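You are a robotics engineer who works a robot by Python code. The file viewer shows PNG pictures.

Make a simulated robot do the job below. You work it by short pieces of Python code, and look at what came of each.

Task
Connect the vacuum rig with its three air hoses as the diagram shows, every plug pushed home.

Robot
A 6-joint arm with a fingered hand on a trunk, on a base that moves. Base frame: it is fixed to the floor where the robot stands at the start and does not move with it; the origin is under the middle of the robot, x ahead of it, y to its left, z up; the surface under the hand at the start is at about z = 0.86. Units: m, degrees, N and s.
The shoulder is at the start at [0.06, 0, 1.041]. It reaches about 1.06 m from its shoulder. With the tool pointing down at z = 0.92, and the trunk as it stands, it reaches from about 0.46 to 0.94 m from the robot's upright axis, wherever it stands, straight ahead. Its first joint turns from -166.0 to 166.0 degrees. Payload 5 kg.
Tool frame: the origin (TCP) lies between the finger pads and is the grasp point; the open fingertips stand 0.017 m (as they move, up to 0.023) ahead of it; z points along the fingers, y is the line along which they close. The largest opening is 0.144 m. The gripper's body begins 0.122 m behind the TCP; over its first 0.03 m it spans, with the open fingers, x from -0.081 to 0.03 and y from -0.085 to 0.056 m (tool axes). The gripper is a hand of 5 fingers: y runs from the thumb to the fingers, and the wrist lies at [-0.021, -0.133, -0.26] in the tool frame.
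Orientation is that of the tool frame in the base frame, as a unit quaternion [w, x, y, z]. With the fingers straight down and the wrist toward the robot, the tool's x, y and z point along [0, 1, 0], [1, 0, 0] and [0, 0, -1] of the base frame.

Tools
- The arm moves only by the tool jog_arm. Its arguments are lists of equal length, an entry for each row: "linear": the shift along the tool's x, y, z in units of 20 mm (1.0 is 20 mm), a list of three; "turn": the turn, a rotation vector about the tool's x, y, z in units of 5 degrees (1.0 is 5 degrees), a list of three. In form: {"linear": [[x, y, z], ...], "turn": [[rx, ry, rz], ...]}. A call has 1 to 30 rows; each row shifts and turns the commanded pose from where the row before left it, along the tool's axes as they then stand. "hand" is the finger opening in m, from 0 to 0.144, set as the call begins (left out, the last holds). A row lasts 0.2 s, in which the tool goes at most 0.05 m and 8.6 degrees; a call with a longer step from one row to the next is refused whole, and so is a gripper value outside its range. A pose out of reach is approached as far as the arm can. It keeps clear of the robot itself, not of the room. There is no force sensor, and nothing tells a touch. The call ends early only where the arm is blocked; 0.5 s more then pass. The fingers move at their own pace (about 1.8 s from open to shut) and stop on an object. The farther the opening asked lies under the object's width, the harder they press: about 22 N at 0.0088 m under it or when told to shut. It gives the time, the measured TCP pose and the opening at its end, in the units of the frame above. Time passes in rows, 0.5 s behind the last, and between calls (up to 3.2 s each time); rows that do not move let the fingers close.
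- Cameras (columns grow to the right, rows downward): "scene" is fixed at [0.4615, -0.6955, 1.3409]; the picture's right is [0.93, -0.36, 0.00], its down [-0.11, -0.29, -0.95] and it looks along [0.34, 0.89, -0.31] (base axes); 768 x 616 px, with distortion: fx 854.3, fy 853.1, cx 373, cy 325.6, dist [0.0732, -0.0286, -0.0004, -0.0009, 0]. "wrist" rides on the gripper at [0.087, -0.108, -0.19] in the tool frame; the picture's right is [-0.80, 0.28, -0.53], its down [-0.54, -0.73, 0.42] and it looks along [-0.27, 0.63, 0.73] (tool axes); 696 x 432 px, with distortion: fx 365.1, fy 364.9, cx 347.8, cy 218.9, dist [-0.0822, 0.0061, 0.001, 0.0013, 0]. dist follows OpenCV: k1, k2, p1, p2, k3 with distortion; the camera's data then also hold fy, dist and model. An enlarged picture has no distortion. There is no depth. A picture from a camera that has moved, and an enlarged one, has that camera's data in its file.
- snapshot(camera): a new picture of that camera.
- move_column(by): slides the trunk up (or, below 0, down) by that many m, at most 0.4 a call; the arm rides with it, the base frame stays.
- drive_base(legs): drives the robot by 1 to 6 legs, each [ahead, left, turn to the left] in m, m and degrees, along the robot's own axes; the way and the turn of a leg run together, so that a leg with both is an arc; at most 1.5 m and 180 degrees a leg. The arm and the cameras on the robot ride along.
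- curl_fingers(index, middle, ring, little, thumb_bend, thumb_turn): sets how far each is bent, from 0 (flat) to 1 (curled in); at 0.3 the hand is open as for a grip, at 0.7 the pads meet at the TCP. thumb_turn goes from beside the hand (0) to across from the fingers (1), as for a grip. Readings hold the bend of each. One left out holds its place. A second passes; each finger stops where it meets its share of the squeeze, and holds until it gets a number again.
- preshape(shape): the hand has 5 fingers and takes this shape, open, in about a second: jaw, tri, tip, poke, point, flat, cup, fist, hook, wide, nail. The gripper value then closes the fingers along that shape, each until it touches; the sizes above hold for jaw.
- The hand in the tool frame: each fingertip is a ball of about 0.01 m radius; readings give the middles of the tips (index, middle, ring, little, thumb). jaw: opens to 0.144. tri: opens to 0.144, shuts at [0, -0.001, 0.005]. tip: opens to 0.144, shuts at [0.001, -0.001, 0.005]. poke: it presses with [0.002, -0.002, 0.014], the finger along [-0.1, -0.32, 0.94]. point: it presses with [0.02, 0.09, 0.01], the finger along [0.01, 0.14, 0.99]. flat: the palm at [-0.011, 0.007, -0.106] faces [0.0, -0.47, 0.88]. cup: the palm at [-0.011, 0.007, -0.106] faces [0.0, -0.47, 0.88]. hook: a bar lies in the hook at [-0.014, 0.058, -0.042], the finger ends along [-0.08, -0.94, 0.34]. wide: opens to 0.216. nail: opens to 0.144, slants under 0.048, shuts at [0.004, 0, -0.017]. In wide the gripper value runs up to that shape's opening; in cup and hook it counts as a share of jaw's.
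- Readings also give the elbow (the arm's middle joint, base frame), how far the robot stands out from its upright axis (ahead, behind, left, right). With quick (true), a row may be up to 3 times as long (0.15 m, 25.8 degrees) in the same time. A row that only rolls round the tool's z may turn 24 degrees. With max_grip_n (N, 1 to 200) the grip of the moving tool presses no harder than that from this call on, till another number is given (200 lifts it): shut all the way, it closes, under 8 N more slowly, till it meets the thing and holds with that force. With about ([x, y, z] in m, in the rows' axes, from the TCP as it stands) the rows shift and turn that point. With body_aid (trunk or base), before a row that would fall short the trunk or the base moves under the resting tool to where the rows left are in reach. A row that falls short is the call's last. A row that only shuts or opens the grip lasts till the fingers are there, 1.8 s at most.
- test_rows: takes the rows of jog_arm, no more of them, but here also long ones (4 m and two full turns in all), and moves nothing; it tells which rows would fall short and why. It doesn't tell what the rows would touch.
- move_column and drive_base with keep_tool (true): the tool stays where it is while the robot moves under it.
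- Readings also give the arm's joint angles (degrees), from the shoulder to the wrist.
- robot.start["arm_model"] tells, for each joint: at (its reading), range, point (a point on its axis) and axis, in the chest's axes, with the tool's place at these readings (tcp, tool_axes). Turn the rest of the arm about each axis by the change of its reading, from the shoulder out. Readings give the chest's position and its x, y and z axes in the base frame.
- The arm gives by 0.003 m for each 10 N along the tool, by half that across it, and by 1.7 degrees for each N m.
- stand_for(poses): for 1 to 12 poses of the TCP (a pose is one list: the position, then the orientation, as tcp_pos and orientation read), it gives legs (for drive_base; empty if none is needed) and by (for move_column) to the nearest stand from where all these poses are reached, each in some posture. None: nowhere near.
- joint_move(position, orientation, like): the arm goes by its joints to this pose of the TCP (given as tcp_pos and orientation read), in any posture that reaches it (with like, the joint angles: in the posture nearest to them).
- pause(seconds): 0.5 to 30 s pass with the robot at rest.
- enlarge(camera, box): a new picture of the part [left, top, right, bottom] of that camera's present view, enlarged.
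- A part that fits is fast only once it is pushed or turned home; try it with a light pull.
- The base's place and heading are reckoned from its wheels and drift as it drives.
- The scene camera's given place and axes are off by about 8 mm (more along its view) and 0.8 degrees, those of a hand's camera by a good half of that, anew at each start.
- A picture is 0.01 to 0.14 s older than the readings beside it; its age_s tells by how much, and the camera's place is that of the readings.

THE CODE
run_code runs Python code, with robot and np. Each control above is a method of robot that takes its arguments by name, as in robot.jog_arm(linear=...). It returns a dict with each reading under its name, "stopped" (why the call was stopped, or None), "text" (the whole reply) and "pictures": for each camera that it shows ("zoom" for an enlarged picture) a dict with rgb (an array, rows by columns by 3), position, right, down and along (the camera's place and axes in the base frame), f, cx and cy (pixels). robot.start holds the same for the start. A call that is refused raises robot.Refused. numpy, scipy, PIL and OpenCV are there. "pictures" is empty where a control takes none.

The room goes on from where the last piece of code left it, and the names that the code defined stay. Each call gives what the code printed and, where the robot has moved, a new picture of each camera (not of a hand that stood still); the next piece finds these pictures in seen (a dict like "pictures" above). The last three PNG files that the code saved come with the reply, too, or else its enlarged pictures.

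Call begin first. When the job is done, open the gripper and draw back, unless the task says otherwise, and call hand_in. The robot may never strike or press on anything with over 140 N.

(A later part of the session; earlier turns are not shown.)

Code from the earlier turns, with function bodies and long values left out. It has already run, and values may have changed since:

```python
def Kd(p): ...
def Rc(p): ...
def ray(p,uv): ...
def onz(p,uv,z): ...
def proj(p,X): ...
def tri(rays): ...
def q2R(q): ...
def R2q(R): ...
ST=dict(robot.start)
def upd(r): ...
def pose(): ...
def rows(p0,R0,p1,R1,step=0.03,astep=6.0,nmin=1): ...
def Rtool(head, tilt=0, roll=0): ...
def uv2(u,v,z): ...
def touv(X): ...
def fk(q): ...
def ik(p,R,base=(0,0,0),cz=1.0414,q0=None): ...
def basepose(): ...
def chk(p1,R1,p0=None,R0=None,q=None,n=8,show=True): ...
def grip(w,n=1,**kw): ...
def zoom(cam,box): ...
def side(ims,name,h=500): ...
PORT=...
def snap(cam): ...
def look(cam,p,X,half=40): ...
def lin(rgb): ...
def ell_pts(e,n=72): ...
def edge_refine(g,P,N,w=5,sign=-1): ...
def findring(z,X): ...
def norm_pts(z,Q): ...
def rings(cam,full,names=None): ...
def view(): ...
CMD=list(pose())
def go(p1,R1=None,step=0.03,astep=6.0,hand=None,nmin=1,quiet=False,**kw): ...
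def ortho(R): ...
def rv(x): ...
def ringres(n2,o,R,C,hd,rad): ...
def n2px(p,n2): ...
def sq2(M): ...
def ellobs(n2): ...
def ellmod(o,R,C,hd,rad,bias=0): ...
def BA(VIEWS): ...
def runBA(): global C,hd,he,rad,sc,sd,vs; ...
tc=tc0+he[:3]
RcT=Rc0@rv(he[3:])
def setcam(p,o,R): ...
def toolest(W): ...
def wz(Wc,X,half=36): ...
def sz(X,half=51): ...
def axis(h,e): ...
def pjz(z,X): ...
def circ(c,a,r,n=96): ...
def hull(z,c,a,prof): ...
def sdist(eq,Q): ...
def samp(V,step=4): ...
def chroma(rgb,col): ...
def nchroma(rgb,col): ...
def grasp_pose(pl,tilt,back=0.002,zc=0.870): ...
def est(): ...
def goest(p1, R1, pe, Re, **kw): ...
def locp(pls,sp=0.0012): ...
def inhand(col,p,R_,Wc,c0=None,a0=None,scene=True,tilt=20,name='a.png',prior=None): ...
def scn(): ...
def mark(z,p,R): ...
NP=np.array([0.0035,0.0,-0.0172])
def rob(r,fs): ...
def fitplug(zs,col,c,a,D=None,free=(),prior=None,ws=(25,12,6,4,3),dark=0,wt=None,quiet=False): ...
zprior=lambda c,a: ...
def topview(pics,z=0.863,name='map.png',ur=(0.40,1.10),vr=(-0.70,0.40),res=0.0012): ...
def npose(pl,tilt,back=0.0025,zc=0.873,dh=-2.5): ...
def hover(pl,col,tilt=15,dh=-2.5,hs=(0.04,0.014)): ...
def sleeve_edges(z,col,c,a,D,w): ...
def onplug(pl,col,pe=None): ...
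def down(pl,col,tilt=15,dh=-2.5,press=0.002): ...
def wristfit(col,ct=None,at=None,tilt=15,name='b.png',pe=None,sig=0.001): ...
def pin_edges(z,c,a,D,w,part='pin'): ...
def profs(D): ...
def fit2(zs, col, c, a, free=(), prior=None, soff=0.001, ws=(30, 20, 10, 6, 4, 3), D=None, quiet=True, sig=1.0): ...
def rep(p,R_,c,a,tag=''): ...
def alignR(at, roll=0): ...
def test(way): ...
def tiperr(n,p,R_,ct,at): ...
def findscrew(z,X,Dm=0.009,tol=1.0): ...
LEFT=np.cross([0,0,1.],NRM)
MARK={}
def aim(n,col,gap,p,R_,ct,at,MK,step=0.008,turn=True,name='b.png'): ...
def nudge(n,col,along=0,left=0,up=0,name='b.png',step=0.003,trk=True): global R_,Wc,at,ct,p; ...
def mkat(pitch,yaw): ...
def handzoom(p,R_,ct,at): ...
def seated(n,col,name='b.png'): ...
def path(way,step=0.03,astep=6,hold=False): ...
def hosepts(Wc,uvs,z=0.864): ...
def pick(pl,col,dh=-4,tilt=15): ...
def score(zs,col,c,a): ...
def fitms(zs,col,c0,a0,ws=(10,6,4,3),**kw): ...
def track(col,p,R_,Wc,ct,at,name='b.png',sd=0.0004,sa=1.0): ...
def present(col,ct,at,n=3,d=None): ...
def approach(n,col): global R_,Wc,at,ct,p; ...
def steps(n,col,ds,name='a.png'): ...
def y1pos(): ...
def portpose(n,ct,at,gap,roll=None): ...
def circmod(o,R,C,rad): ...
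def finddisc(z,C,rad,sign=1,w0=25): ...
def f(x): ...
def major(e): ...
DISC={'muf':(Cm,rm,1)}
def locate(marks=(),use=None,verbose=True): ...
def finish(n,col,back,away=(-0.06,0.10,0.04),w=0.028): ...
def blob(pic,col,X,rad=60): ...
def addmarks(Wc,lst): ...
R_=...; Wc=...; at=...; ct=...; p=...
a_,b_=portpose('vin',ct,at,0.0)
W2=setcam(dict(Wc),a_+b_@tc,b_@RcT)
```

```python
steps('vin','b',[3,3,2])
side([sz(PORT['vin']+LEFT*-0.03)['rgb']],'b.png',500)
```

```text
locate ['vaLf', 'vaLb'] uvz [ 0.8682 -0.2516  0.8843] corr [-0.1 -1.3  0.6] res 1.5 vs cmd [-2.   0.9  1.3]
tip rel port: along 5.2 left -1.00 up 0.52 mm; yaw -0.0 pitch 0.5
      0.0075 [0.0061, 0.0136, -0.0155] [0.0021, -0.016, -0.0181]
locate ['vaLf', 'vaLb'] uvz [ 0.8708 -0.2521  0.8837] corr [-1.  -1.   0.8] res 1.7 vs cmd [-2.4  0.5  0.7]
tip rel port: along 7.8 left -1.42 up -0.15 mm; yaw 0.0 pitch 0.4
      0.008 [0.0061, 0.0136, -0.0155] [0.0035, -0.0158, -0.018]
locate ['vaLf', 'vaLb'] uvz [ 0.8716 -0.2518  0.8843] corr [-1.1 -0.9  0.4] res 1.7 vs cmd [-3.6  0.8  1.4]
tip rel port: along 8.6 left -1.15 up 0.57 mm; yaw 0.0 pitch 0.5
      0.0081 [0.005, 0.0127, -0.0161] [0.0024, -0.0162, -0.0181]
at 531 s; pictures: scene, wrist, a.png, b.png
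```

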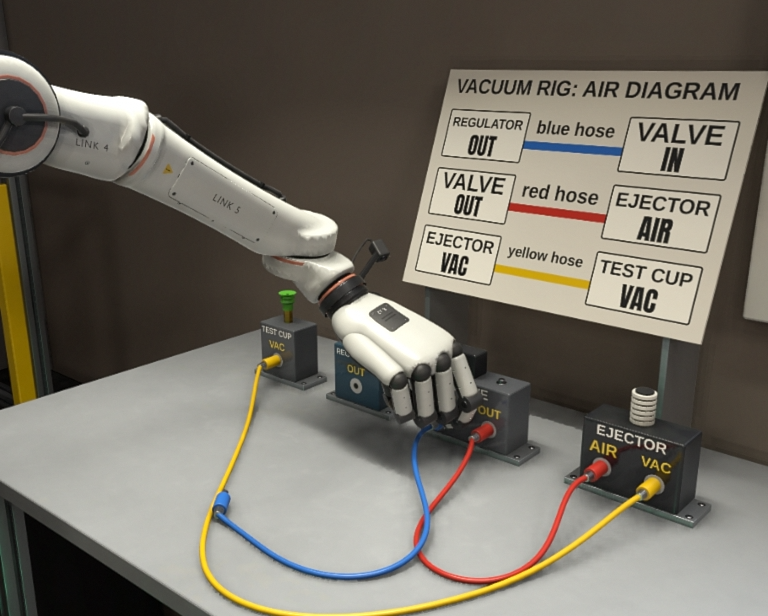

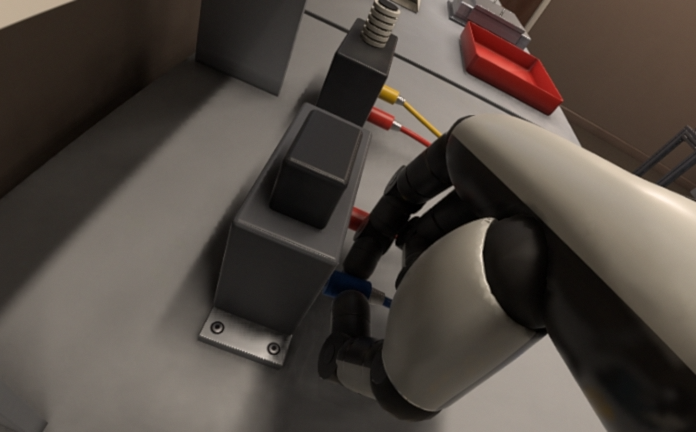

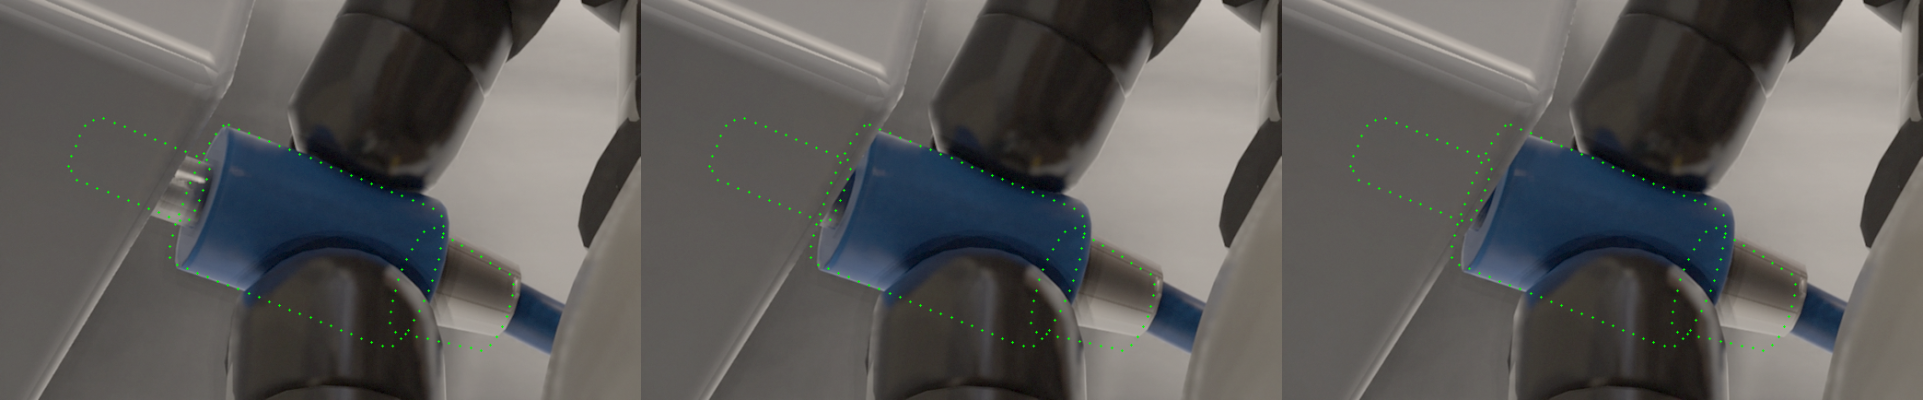

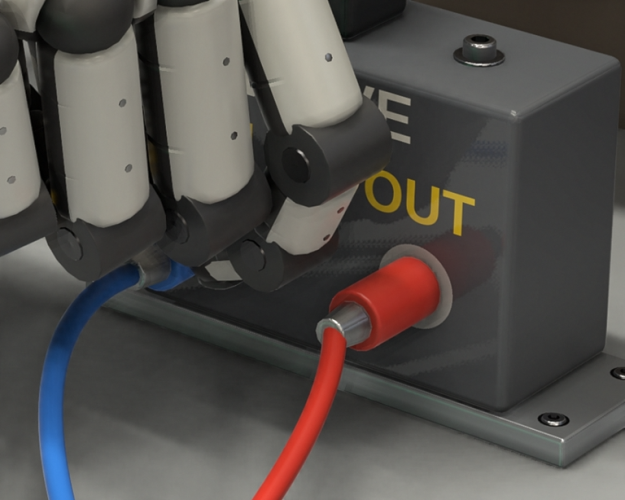

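```python
grip(0.0,n=3,max_grip_n=200)
steps('vin','b',[(2,0.5,0),2,2])
```

```text
grip 0.0084 [0.74, 1.0, 1.0, 1.0, 0.52, 1.0] [[0.005, 0.0127, -0.0161], [-0.0119, -0.0028, -0.0828], [-0.036, -0.0062, -0.0931], [-0.0525, -0.0078, -0.1], [0.0023, -0.0163, -0.018]]
locate ['vaLf', 'vaLb'] uvz [ 0.8735 -0.251   0.8846] corr [-0.7 -0.6 -0. ] res 1.1 vs cmd [-3.6  1.   1.7]
tip rel port: along 10.6 left -0.36 up 0.77 mm; yaw 0.0 pitch 0.4
      0.0083 [0.005, 0.0127, -0.0161] [0.0023, -0.0163, -0.018]
locate ['vaLf', 'vaLb'] uvz [ 0.8746 -0.2513  0.8841] corr [-0.8 -1.6  0.9] res 2.2 vs cmd [-4.6  0.8  1.1]
tip rel port: along 11.6 left -0.65 up 0.29 mm; yaw -0.0 pitch 0.5
      0.0084 [0.005, 0.0127, -0.0161] [0.0019, -0.0159, -0.0175]
locate ['vaLf', 'vaLb'] uvz [ 0.8782 -0.2511  0.8841] corr [-1.7 -1.   0.3] res 2.1 vs cmd [-3.   1.   1.2]
tip rel port: along 15.2 left -0.37 up 0.36 mm; yaw 0.0 pitch 0.5
      0.0084 [0.005, 0.0127, -0.0161] [0.0019, -0.0159, -0.0175]
at 535 s; pictures: scene, wrist, a.png
```

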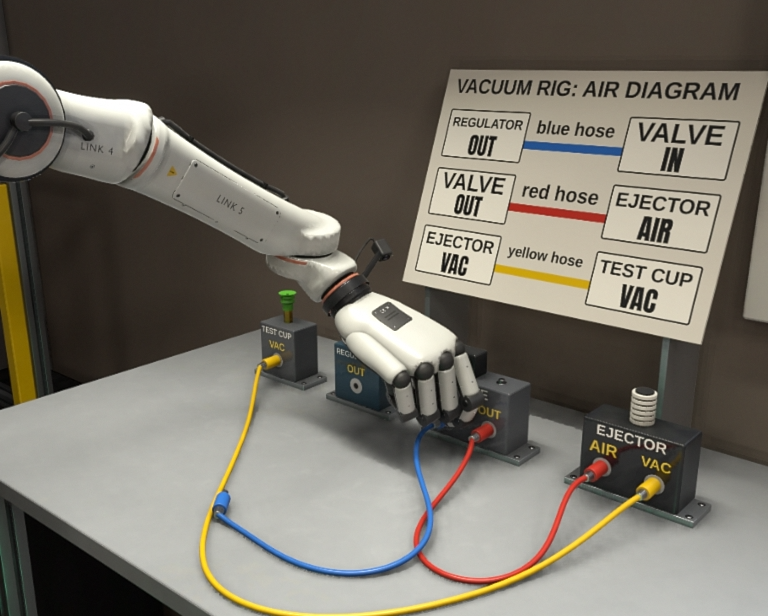

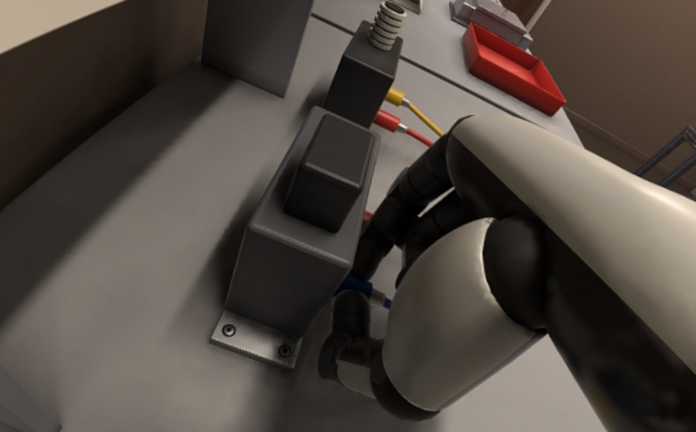

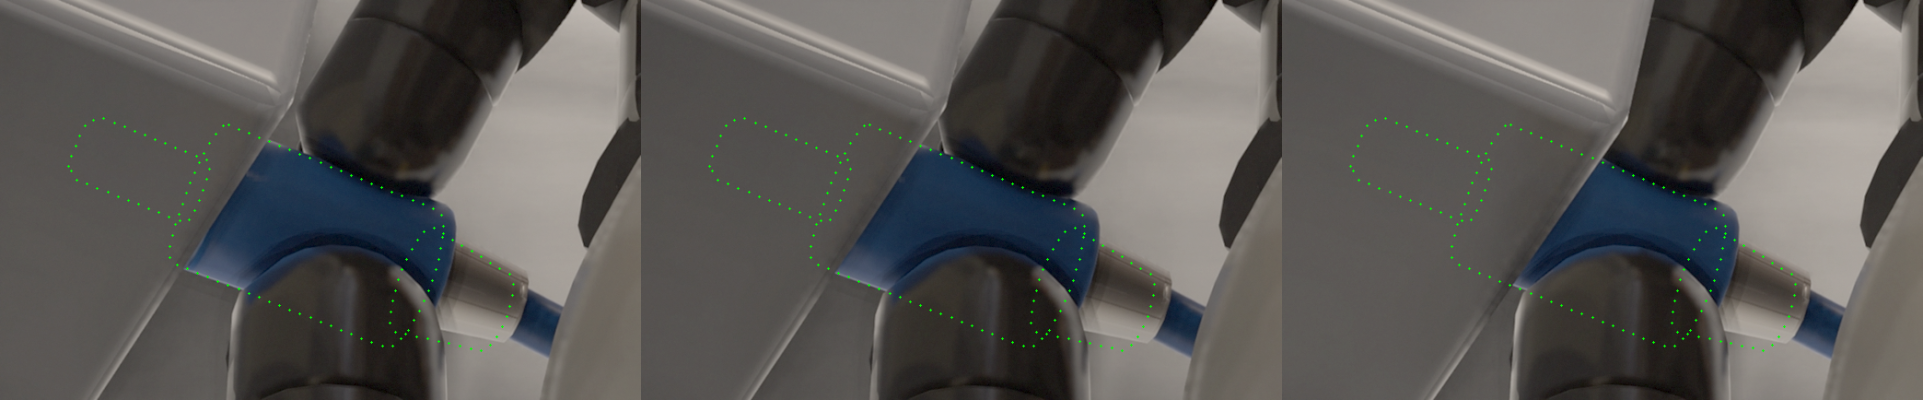

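```python
steps('vin','b',[1.5,1.2])
```

```text
locate ['vaLf', 'vaLb'] uvz [ 0.8786 -0.2509  0.884 ] corr [-1.8 -1.   0.2] res 2.1 vs cmd [-4.1  1.2  1.1]
tip rel port: along 15.5 left -0.28 up 0.35 mm; yaw -0.1 pitch 0.7
      0.0084 [0.005, 0.0127, -0.0161] [0.0019, -0.0159, -0.0175]
locate ['vaLf', 'vaLb'] uvz [ 0.8801 -0.2508  0.8846] corr [ 0.2 -0.4 -0.3] res 0.5 vs cmd [-3.7  1.2  1.7]
tip rel port: along 17.1 left -0.25 up 0.92 mm; yaw -0.2 pitch 0.6
      0.0083 [0.005, 0.0127, -0.0161] [0.0004, -0.0163, -0.0191]
at 537 s; pictures: scene, wrist, a.png
```

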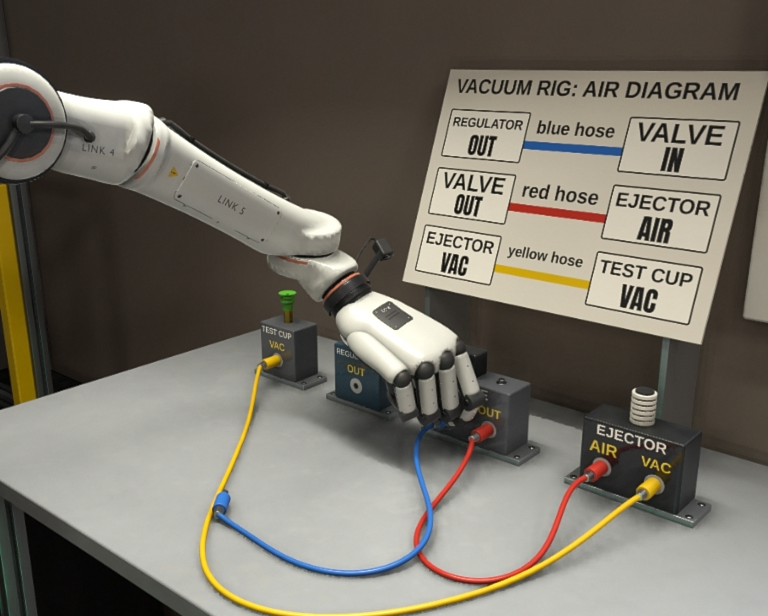

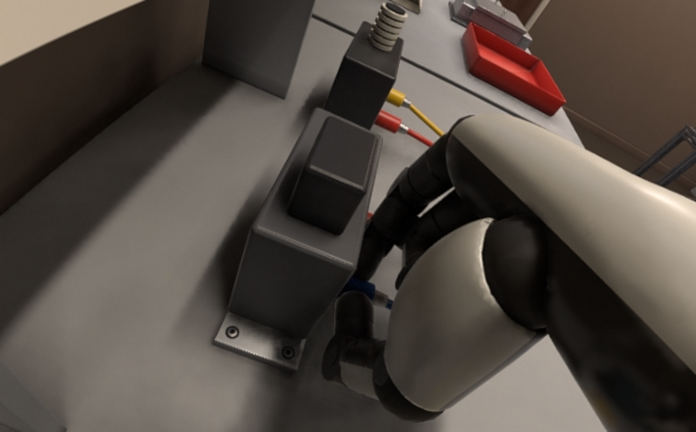

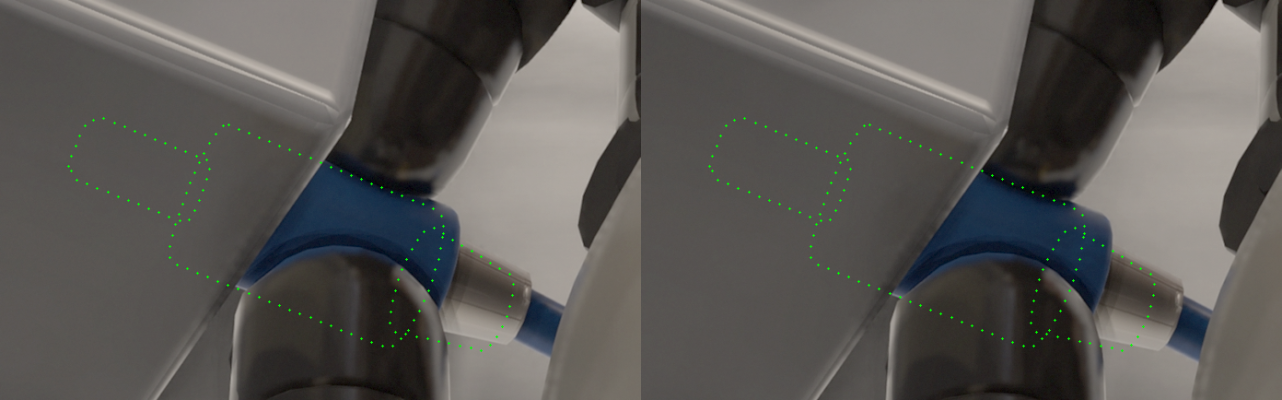

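```python
finish('vin','b',6.0,away=(-0.10,0.08,0.04),w=0.021)
topview([scn()],ur=(0.45,0.95),vr=(-0.6,0.15),res=0.0007)
```

```text
locate ['vaLf', 'vaLb'] uvz [ 0.8789 -0.2509  0.8846] corr [-0.4 -1.7  0.4] res 2.1 vs cmd [1.  1.2 1.7]
tip rel port: along 15.9 left -0.19 up 0.87 mm; yaw 0.1 pitch 0.5
      0.0078 [0.005, 0.0127, -0.0161] [0.0009, -0.016, -0.0181]
locate ['vaLf', 'vaLb'] uvz [ 0.8775 -0.2509  0.8847] corr [-0.2 -0.6  0.3] res 0.7 vs cmd [1.6 1.1 1.7]
tip rel port: along 14.5 left -0.23 up 0.88 mm; yaw 0.1 pitch 0.4
      0.0074 [0.005, 0.0126, -0.0156] [0.0029, -0.017, -0.0181]
locate ['vaLf', 'vaLb'] uvz [ 0.8781 -0.251   0.885 ] corr [-0.5 -0.9  0.5] res 1.3 vs cmd [0.5 1.1 2.1]
tip rel port: along 15.2 left -0.28 up 1.16 mm; yaw 0.0 pitch 0.3
      0.0072 [0.005, 0.0126, -0.0156] [0.0021, -0.0176, -0.0176]
grip 0.0219 [0.72, 0.93, 0.95, 0.97, 0.5, 1.0] [[0.0027, 0.0205, -0.016], [-0.0118, -0.0049, -0.0687], [-0.0358, -0.0094, -0.0787], [-0.0518, -0.0109, -0.0879], [0.0029, -0.022, -0.0184]]
go: uvz [ 0.8722 -0.2496  0.8906] err mm [0.5 2.5 1.7] deg [-0.09 -0.04  0.04] w 0.0218 cz 1.0386
go: uvz [ 0.8465 -0.2498  0.9492] err mm [-0.2  2.2  0.3] deg [-0.07  0.08  0.14] w 0.0218 cz 1.0386
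go: uvz [ 0.7491 -0.1697  0.9887] err mm [ 2.4  2.3 -0.2] deg [-0.12 -0.15  0.04] w 0.0218 cz 1.0395
vin gap to face -0.17 mm left -0.15 up -0.14
at 547 s; pictures: scene, wrist, a.png, b.png, map.png
```

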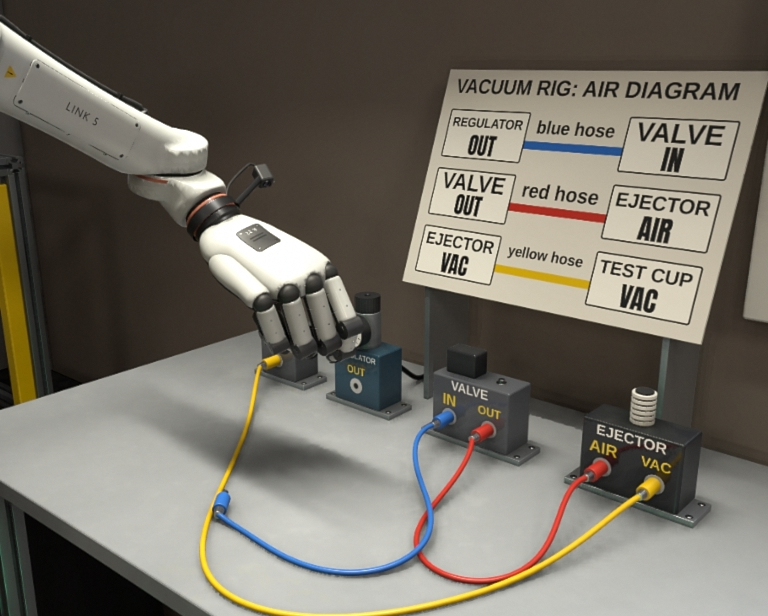

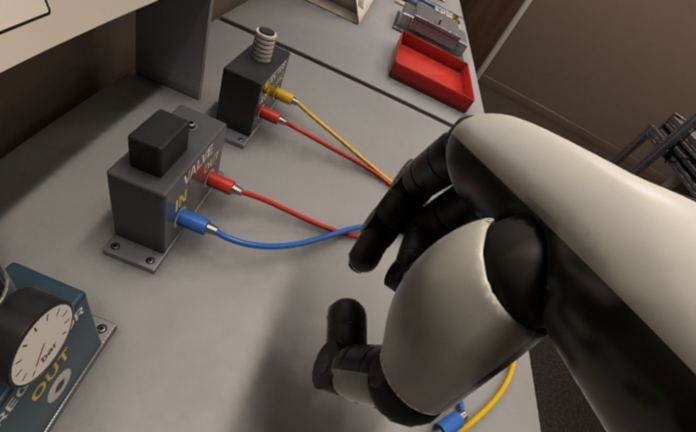

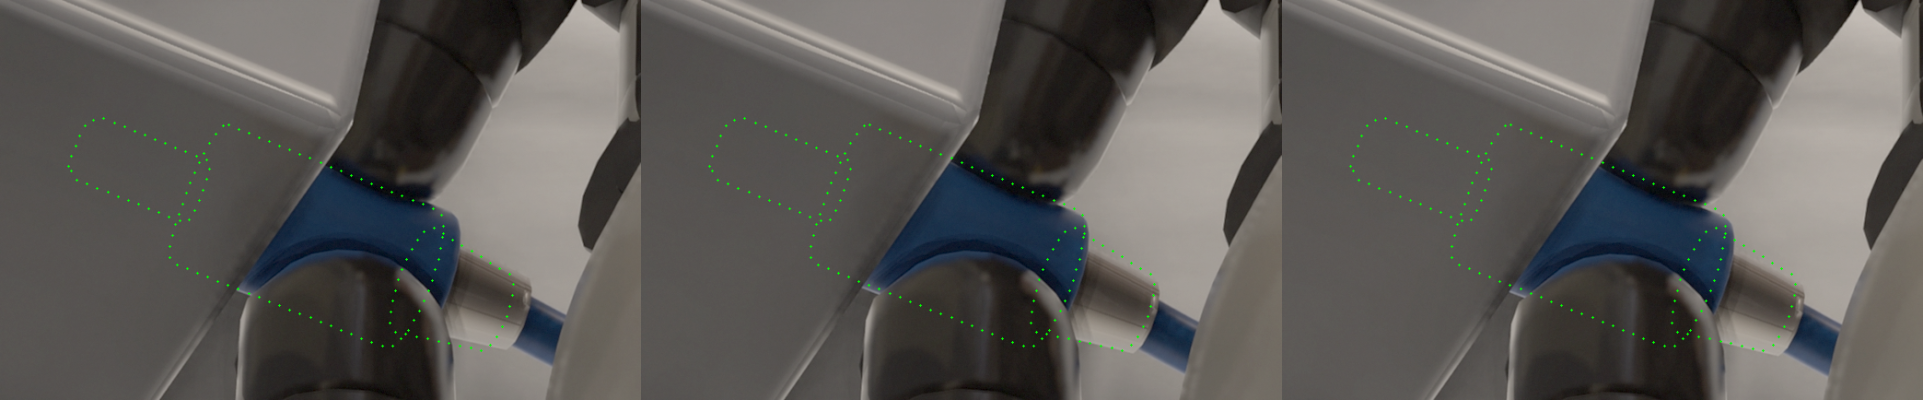

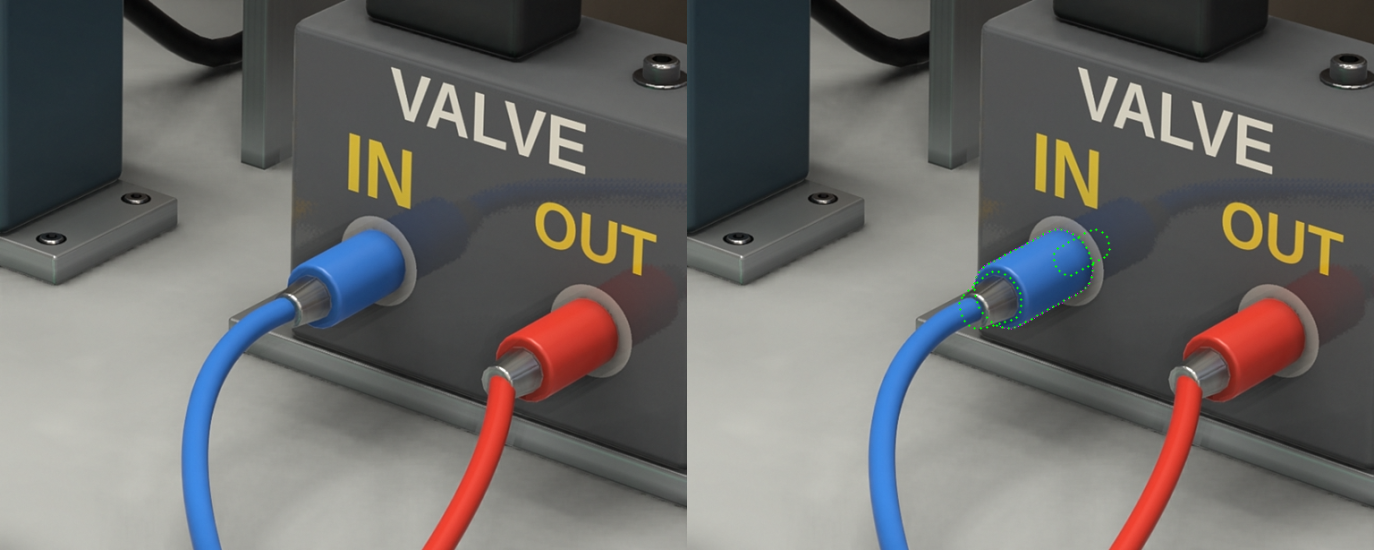

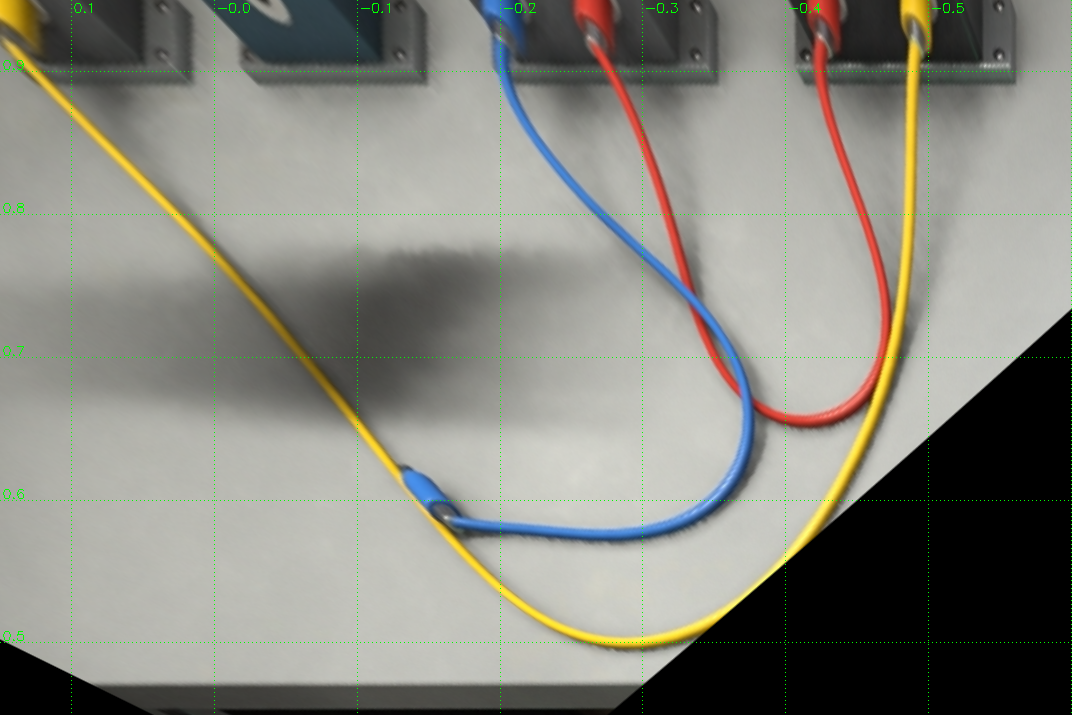

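```python
P=uv2(0.582,-0.22,0.863);R=Rtool(114,0);g=P-R@NP;g[2]=0.8555
b,cz=basepose();q=np.array([25,0,0,128,26,20,-47.])
for dz in (-0.08,-0.04,0):
    print(dz,[ik(g+d,R,b,cz+dz,q)[0].round(0) for d in (np.array([0,0,0.05]),np.zeros(3),uv2(0.06,0,0),uv2(0.13,0,0))])
print(robot.start['arm_model'])
```

```text
-0.08 [array([ 27., -19.,   0., 135.,  17.,  38., -52.]), array([ 27., -15.,   0., 139.,  26.,  30., -58.]), array([ 23.,  -6.,   0., 131.,  24.,  27., -51.]), array([ 19.,   4.,   0., 120.,  18.,  26., -42.])]
-0.04 [array([ 27., -16.,   0., 138.,  24.,  31., -56.]), array([ 27., -11.,   0., 142.,  39.,  23., -68.]), array([ 23.,  -2.,   0., 133.,  35.,  20., -60.]), array([ 19.,   7.,   0., 122.,  28.,  20., -49.])]
0 [array([ 27., -12.,   0., 141.,  35.,  25., -65.]), array([ 27.,  -6.,   0., 144.,  59.,  18., -86.]), array([ 23.,   3.,   0., 135.,  54.,  15., -77.]), array([ 19.,  12.,   0., 123.,  42.,  15., -62.])]
{'at': [-16.09, -15.01, 0.0, 98.61, -30.83, 71.68, -1.49], 'range': [[-164.0, 164.0], [-84.0, 118.0], [0.0, 0.0], [2.0, 147.0], [-164.0, 164.0], [-164.0, 164.0], [-172.0, 172.0]], 'point': [[0.0597, -0.0005, -0.1714], [0.0596, -0.0006, 0.0003], [0.0331, -0.0083, 0.1028], [0.0078, -0.0158, 0.352], [0.1289, 0.0192, 0.4056], [0.3953, 0.096, 0.4368], [0.4374, 0.0961, 0.3809]], 'axis': [[0.0004, 0.0006, -1.0], [-0.2772, 0.9608, 0.0005], [0.0, 0.0, 0.0], [-0.2772, 0.9608, 0.0005], [0.9548, 0.2754, 0.1119], [0.3191, 0.8661, -0.3847], [0.6022, 0.001, -0.7984]], 'slides': [False, False, False, False, False, False, False], 'tcp': [0.5287, 0.1176, 0.1767], 'tool_axes': [[-0.0001, 1.0, 0.0011], [1.0, 0.0002, 0.0004], [0.0004, 0.0011, -1.0]]}
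at 547 s; pictures: none, as the robot has not moved
```

```python
go(uv2(0.70,-0.17,0.99),Rtool(40,8))
r=upd(robot.move_column(by=-0.07,keep_tool=True));CMD[:]=list(pose())
path([(uv2(0.63,-0.2,0.96),Rtool(90,0)),(g+[0,0,0.045],R)],step=0.02,astep=5)
upd(robot.pause(seconds=0.5))
p,R_,Wc=est()
print(touv(p+R_@NP))
topview([Wc,scn()],ur=(0.50,0.70),vr=(-0.33,-0.08),res=0.0004)
```

```text
go: uvz [ 0.7013 -0.1685  0.9905] err mm [1.3 1.5 0.5] deg [-0.21  0.09  0.09] w 0.0218 cz 1.0395
  ik [ 10. -17.   0. 126. -28.  42.  17.] 0.0
  ik [ 27. -18.   0. 136.  19.  35. -53.] 0.0
go: uvz [ 0.6318 -0.1998  0.9608] err mm [1.8 0.2 0.8] deg [ 0.17 -0.55  0.16] w 0.0218 cz 0.9696
go: uvz [ 0.5865 -0.2224  0.8993] err mm [ 4.7  1.1 -1.2] deg [-0.09 -0.31  0.08] w 0.0218 cz 0.9695
[ 0.586  -0.2198  0.9167]
at 555 s; pictures: scene, wrist, map.png
```

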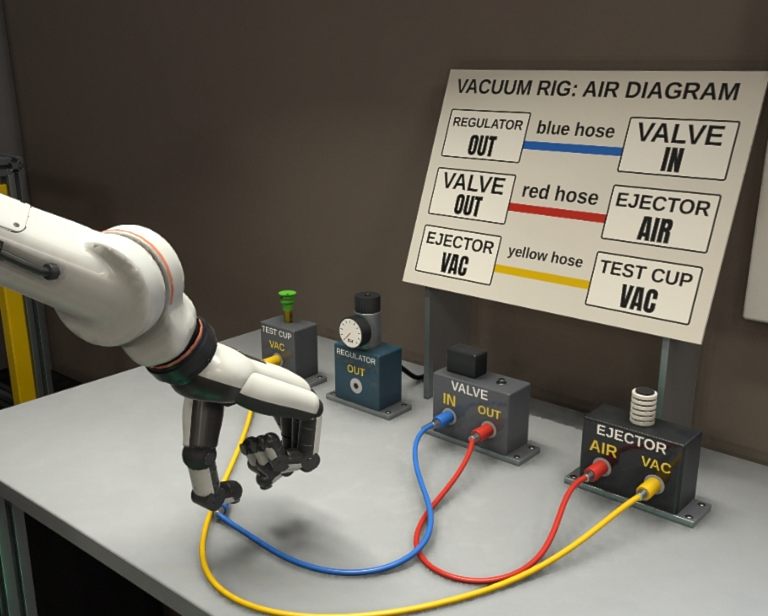

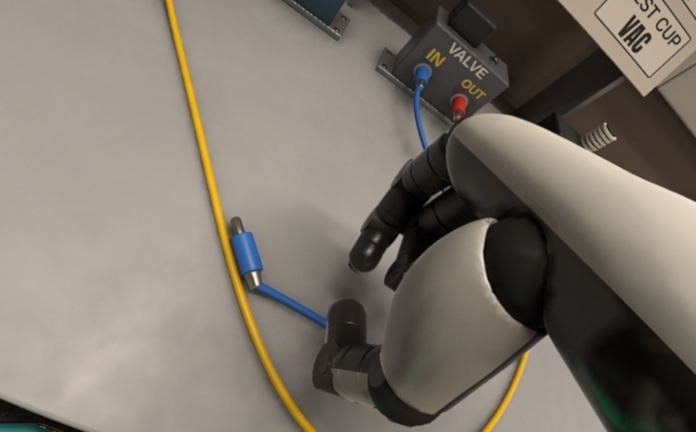

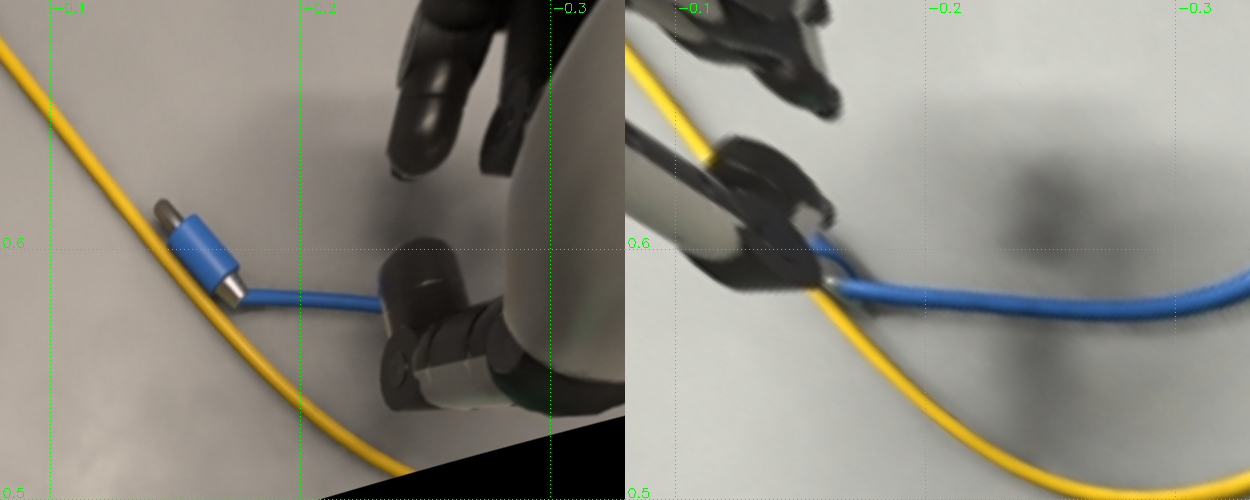

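```python
P=uv2(0.578,-0.233,0.863);R=Rtool(114,0);g=P-R@NP;g[2]=0.8555
goest(g+[0,0,0.012],R,p,R_,step=0.012)
p,R_,Wc=est();goest(g,R,p,R_,step=0.004)
grip(0,n=3,max_grip_n=5)
go(CMD[0]+uv2(0.03,-0.01,0.002),step=0.006)
A=sz(CMD[0])['rgb']
go(CMD[0]+uv2(0.07,0.012,0.0),Rtool(106,0),step=0.008)
p,R_,Wc=est()
topview([Wc,scn()],ur=(0.55,0.85),vr=(-0.42,-0.05),res=0.0006)
```

```text
go: uvz [ 0.5751 -0.2366  0.8674] err mm [-2.6 -0.1 -0.1] deg [0.46 0.12 0.08] w 0.0218 cz 0.9696
go: uvz [ 0.5763 -0.2352  0.8559] err mm [-1.4  1.3  0.4] deg [0.   0.   0.08] w 0.0218 cz 0.9696
grip 0.0001 [0.75, 0.96, 0.98, 0.99, 0.56, 1.0] [[0.0046, 0.007, -0.0147], [-0.0118, -0.0053, -0.0741], [-0.0348, -0.01, -0.0844], [-0.0511, -0.0097, -0.0926], [0.0023, -0.0107, -0.0172]]
go: uvz [ 0.6077 -0.2441  0.858 ] err mm [-0.   2.4  0.5] deg [0.   0.   0.08] w 0.0001 cz 0.9695
go: uvz [ 0.6765 -0.2341  0.8585] err mm [-1.3  0.4  1. ] deg [-0.2   0.16  0.1 ] w 0.0001 cz 0.9695
at 563 s; pictures: scene, wrist, map.png
```

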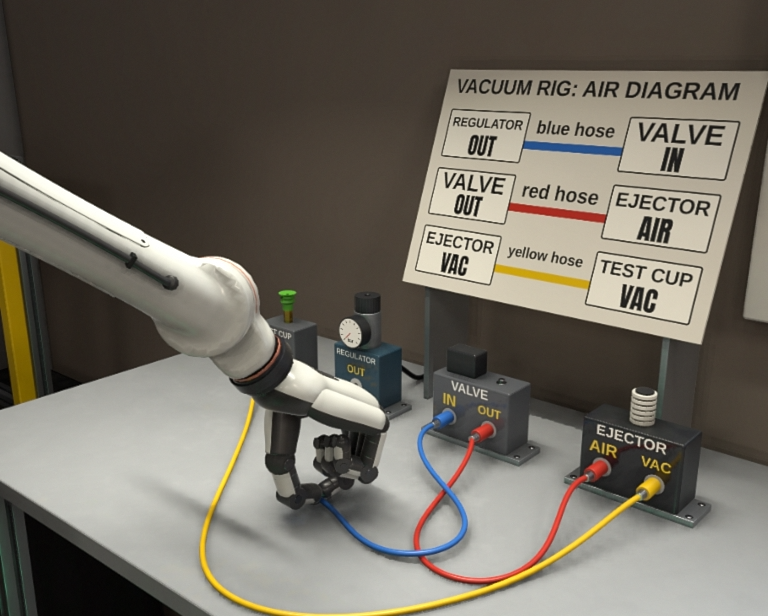

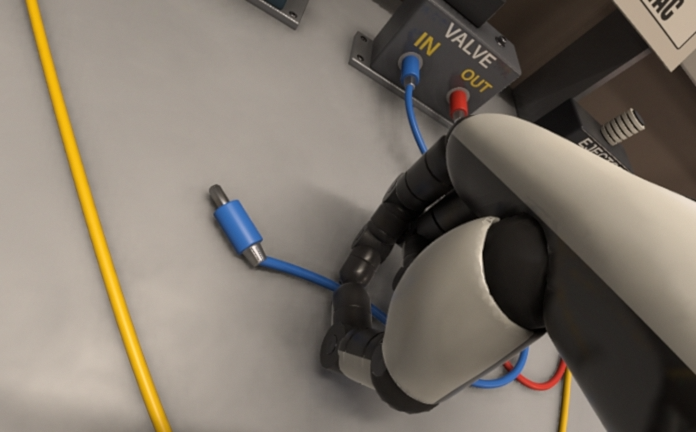

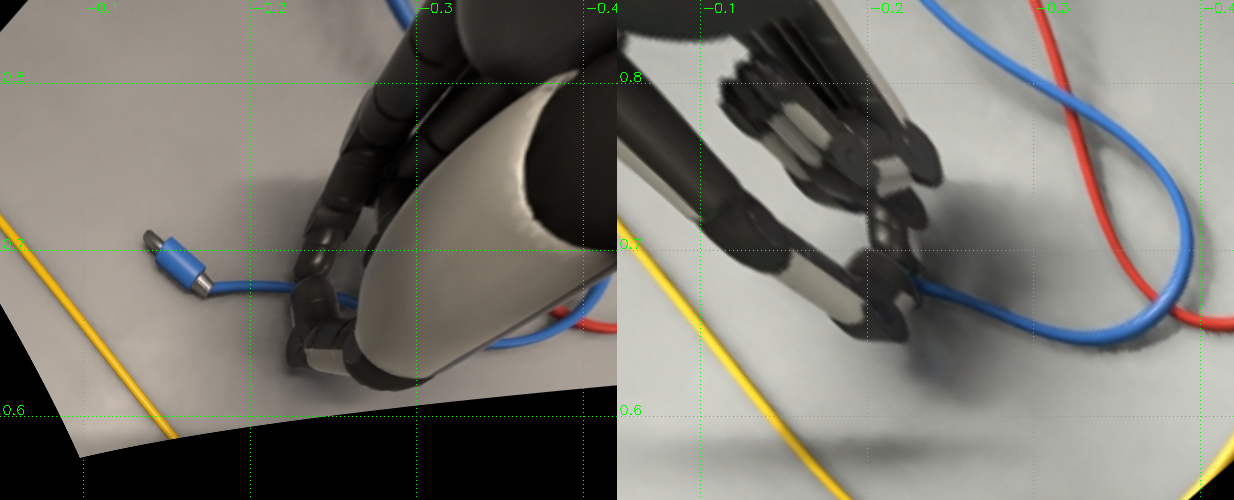

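```python
chk(CMD[0]+uv2(0.052,0.022,0.0),Rtool(96,0),n=2)
go(CMD[0]+uv2(0.052,0.022,0.0),Rtool(96,0),step=0.008)
grip(0.027,n=3)
upd(robot.pause(seconds=0.5))
go(CMD[0]+uv2(0,0.01,0.055),Rtool(90,3),step=0.012)
upd(robot.pause(seconds=1.0))
p,R_,Wc=est()
topview([Wc,scn()],ur=(0.55,0.85),vr=(-0.42,-0.0),res=0.0006)
```

```text
[ 15.   2.   0. 123.  -8.  21.  -2.] 0.0
[ 11.   5.   0. 119. -24.  23.  20.] 0.0
go: uvz [ 0.7284 -0.2107  0.8578] err mm [-1.3  1.7  0.3] deg [-0.23  0.28  0.16] w 0.0001 cz 0.9696
grip 0.0282 [0.72, 0.93, 0.95, 0.96, 0.48, 1.0] [[0.003, 0.024, -0.0162], [-0.0122, -0.0054, -0.0667], [-0.0348, -0.0095, -0.0791], [-0.0516, -0.012, -0.0879], [0.0028, -0.0244, -0.0178]]
go: uvz [ 0.729  -0.2007  0.9132] err mm [-0.8  1.8  0.7] deg [-0.22  0.11  0.16] w 0.028 cz 0.9695
at 570 s; pictures: scene, wrist, map.png
```

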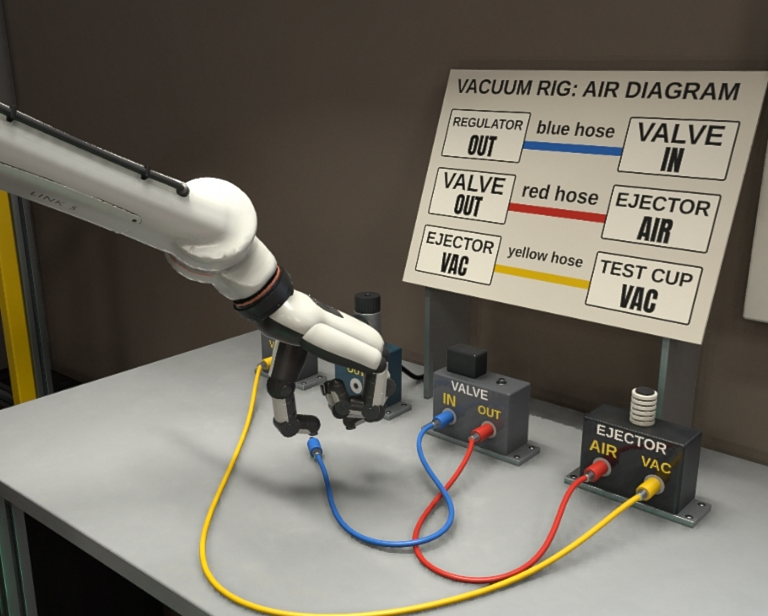

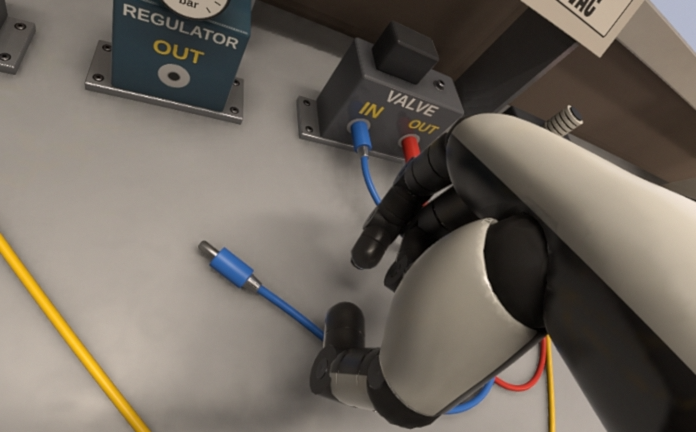

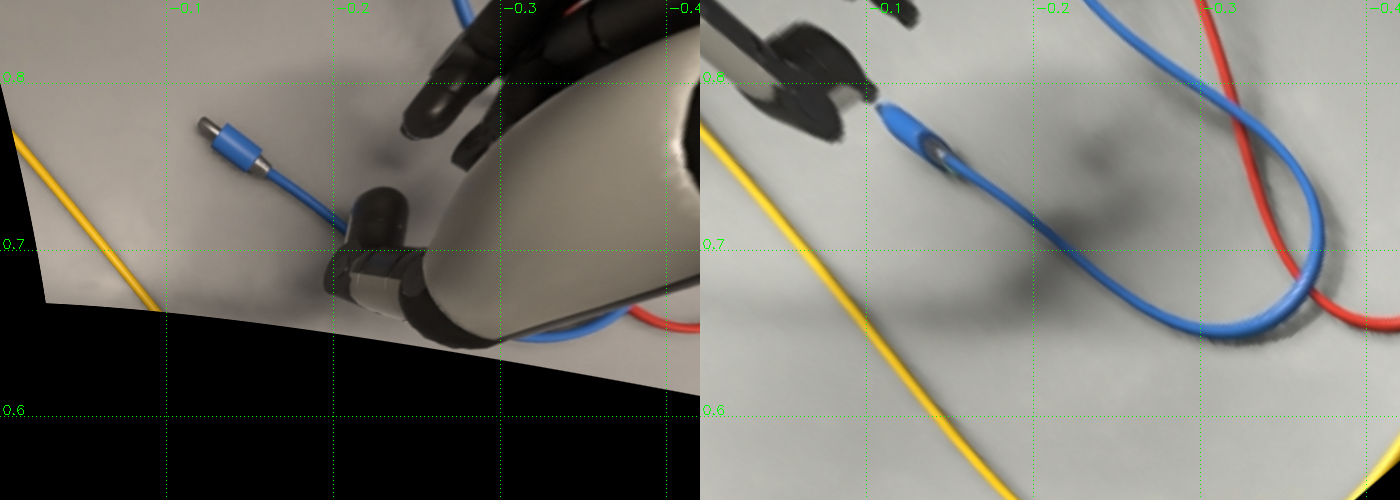

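```python
X1=onz(Wc,blob(Wc,'b',uv2(0.76,-0.142,0.868),30),0.868)
c,a,E,ims=fitplug([wz(Wc,X1)],'b',X1,axis(np.radians(78),0),prior=zprior,ws=(30,20,10,6,4));pl=(c,a)
g,R=npose(pl,15,dh=-3);chk(g,R,n=1)
if path([(g+[0,0,0.06],R)],step=0.015,astep=4):
    pl=hover(pl,'b',dh=-3)
print(ST['joint angles'])
```

```text
plug uvz [ 0.7587 -0.1402  0.8692] head 81.0 elev 0.1 {} n [137] medres 0.35
[  4.   6.   0. 121. -42.  21.  68.] 0.0
  ik [  4.   1.   0. 117. -33.  30.  53.] 0.0
go: uvz [ 0.7569 -0.1396  0.9151] err mm [-0.6  1.5 -0.4] deg [-0.44  0.3   0.1 ] w 0.028 cz 0.9695
plug uvz [ 0.7582 -0.1409  0.8687] head 81.6 elev -0.1 {} n [79] medres 0.50
  off [ 0.8  1.4 40.2]
plug uvz [ 0.7589 -0.1397  0.8687] head 81.4 elev 0.2 {} n [112] medres 0.23
  off [ 0.2 -1.8 14.5]
[4.3, 4.4, 0.0, 120.7, -36.8, 22.0, 60.8]
at 573 s; pictures: scene, wrist, a.png
```

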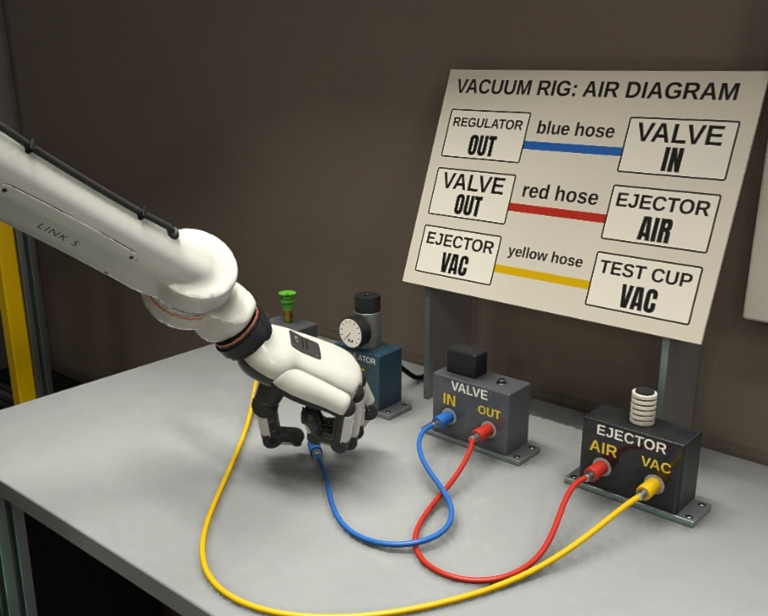

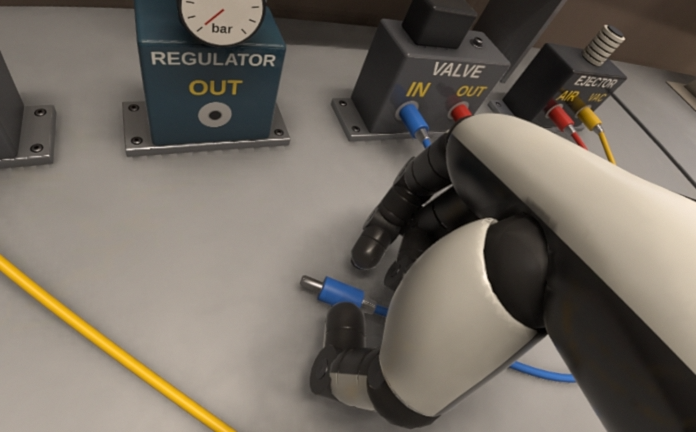

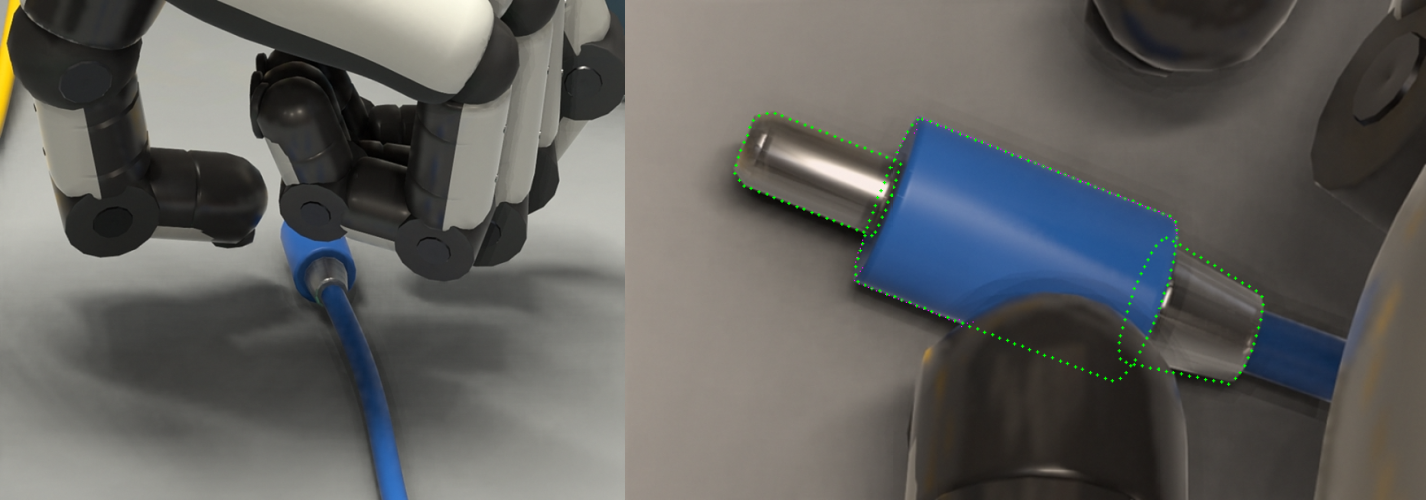

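```python
ct,at=pick(pl,'b',dh=-3)
```

```text
plug uvz [ 0.7589 -0.1397  0.8687] head 81.4 elev 0.2 {} n [111] medres 0.23
plug uvz [ 0.7581 -0.1394  0.8691] head 81.0 elev -0.2 {} n [156] medres 0.23
  off [-0.7 -0.6  1.2]
plug uvz [ 0.7586 -0.1402  0.8685] head 81.0 elev -0.2 {} n [157] medres 0.12
  off [ 0.2 -0.9 -1.7] plug in tool [  5.6   0.7 -13.8] [0.003, 0.024, -0.0162] [0.003, -0.0239, -0.0171]
grip 0.012 [0.74, 0.93, 0.95, 0.97, 0.5, 1.0] [[0.0042, 0.0141, -0.016], [-0.0124, -0.0064, -0.0679], [-0.0354, -0.01, -0.0788], [-0.0514, -0.0106, -0.0892], [0.0038, -0.0191, -0.0176]]
go: uvz [ 0.7569 -0.1404  0.8715] err mm [ 0.1 -0.1  0. ] deg [-0.2  -0.34  0.08] w 0.0101 cz 0.9695
grip 0.0082 [0.74, 1.0, 1.0, 1.0, 0.52, 1.0] [[0.0049, 0.0136, -0.0161], [-0.0123, -0.0033, -0.083], [-0.0364, -0.0055, -0.0922], [-0.053, -0.0075, -0.0991], [0.0035, -0.0173, -0.0179]]
  fit {} n [(106, 76)] med 0.44 soff [0. 0. 0.]
picked in tool [  5.4   -2.13 -12.68] pitch 14.2 yaw -5.1 tip [31.32 -4.52 -6.1 ]
at 579 s; pictures: scene, wrist, a.png, b.png
```

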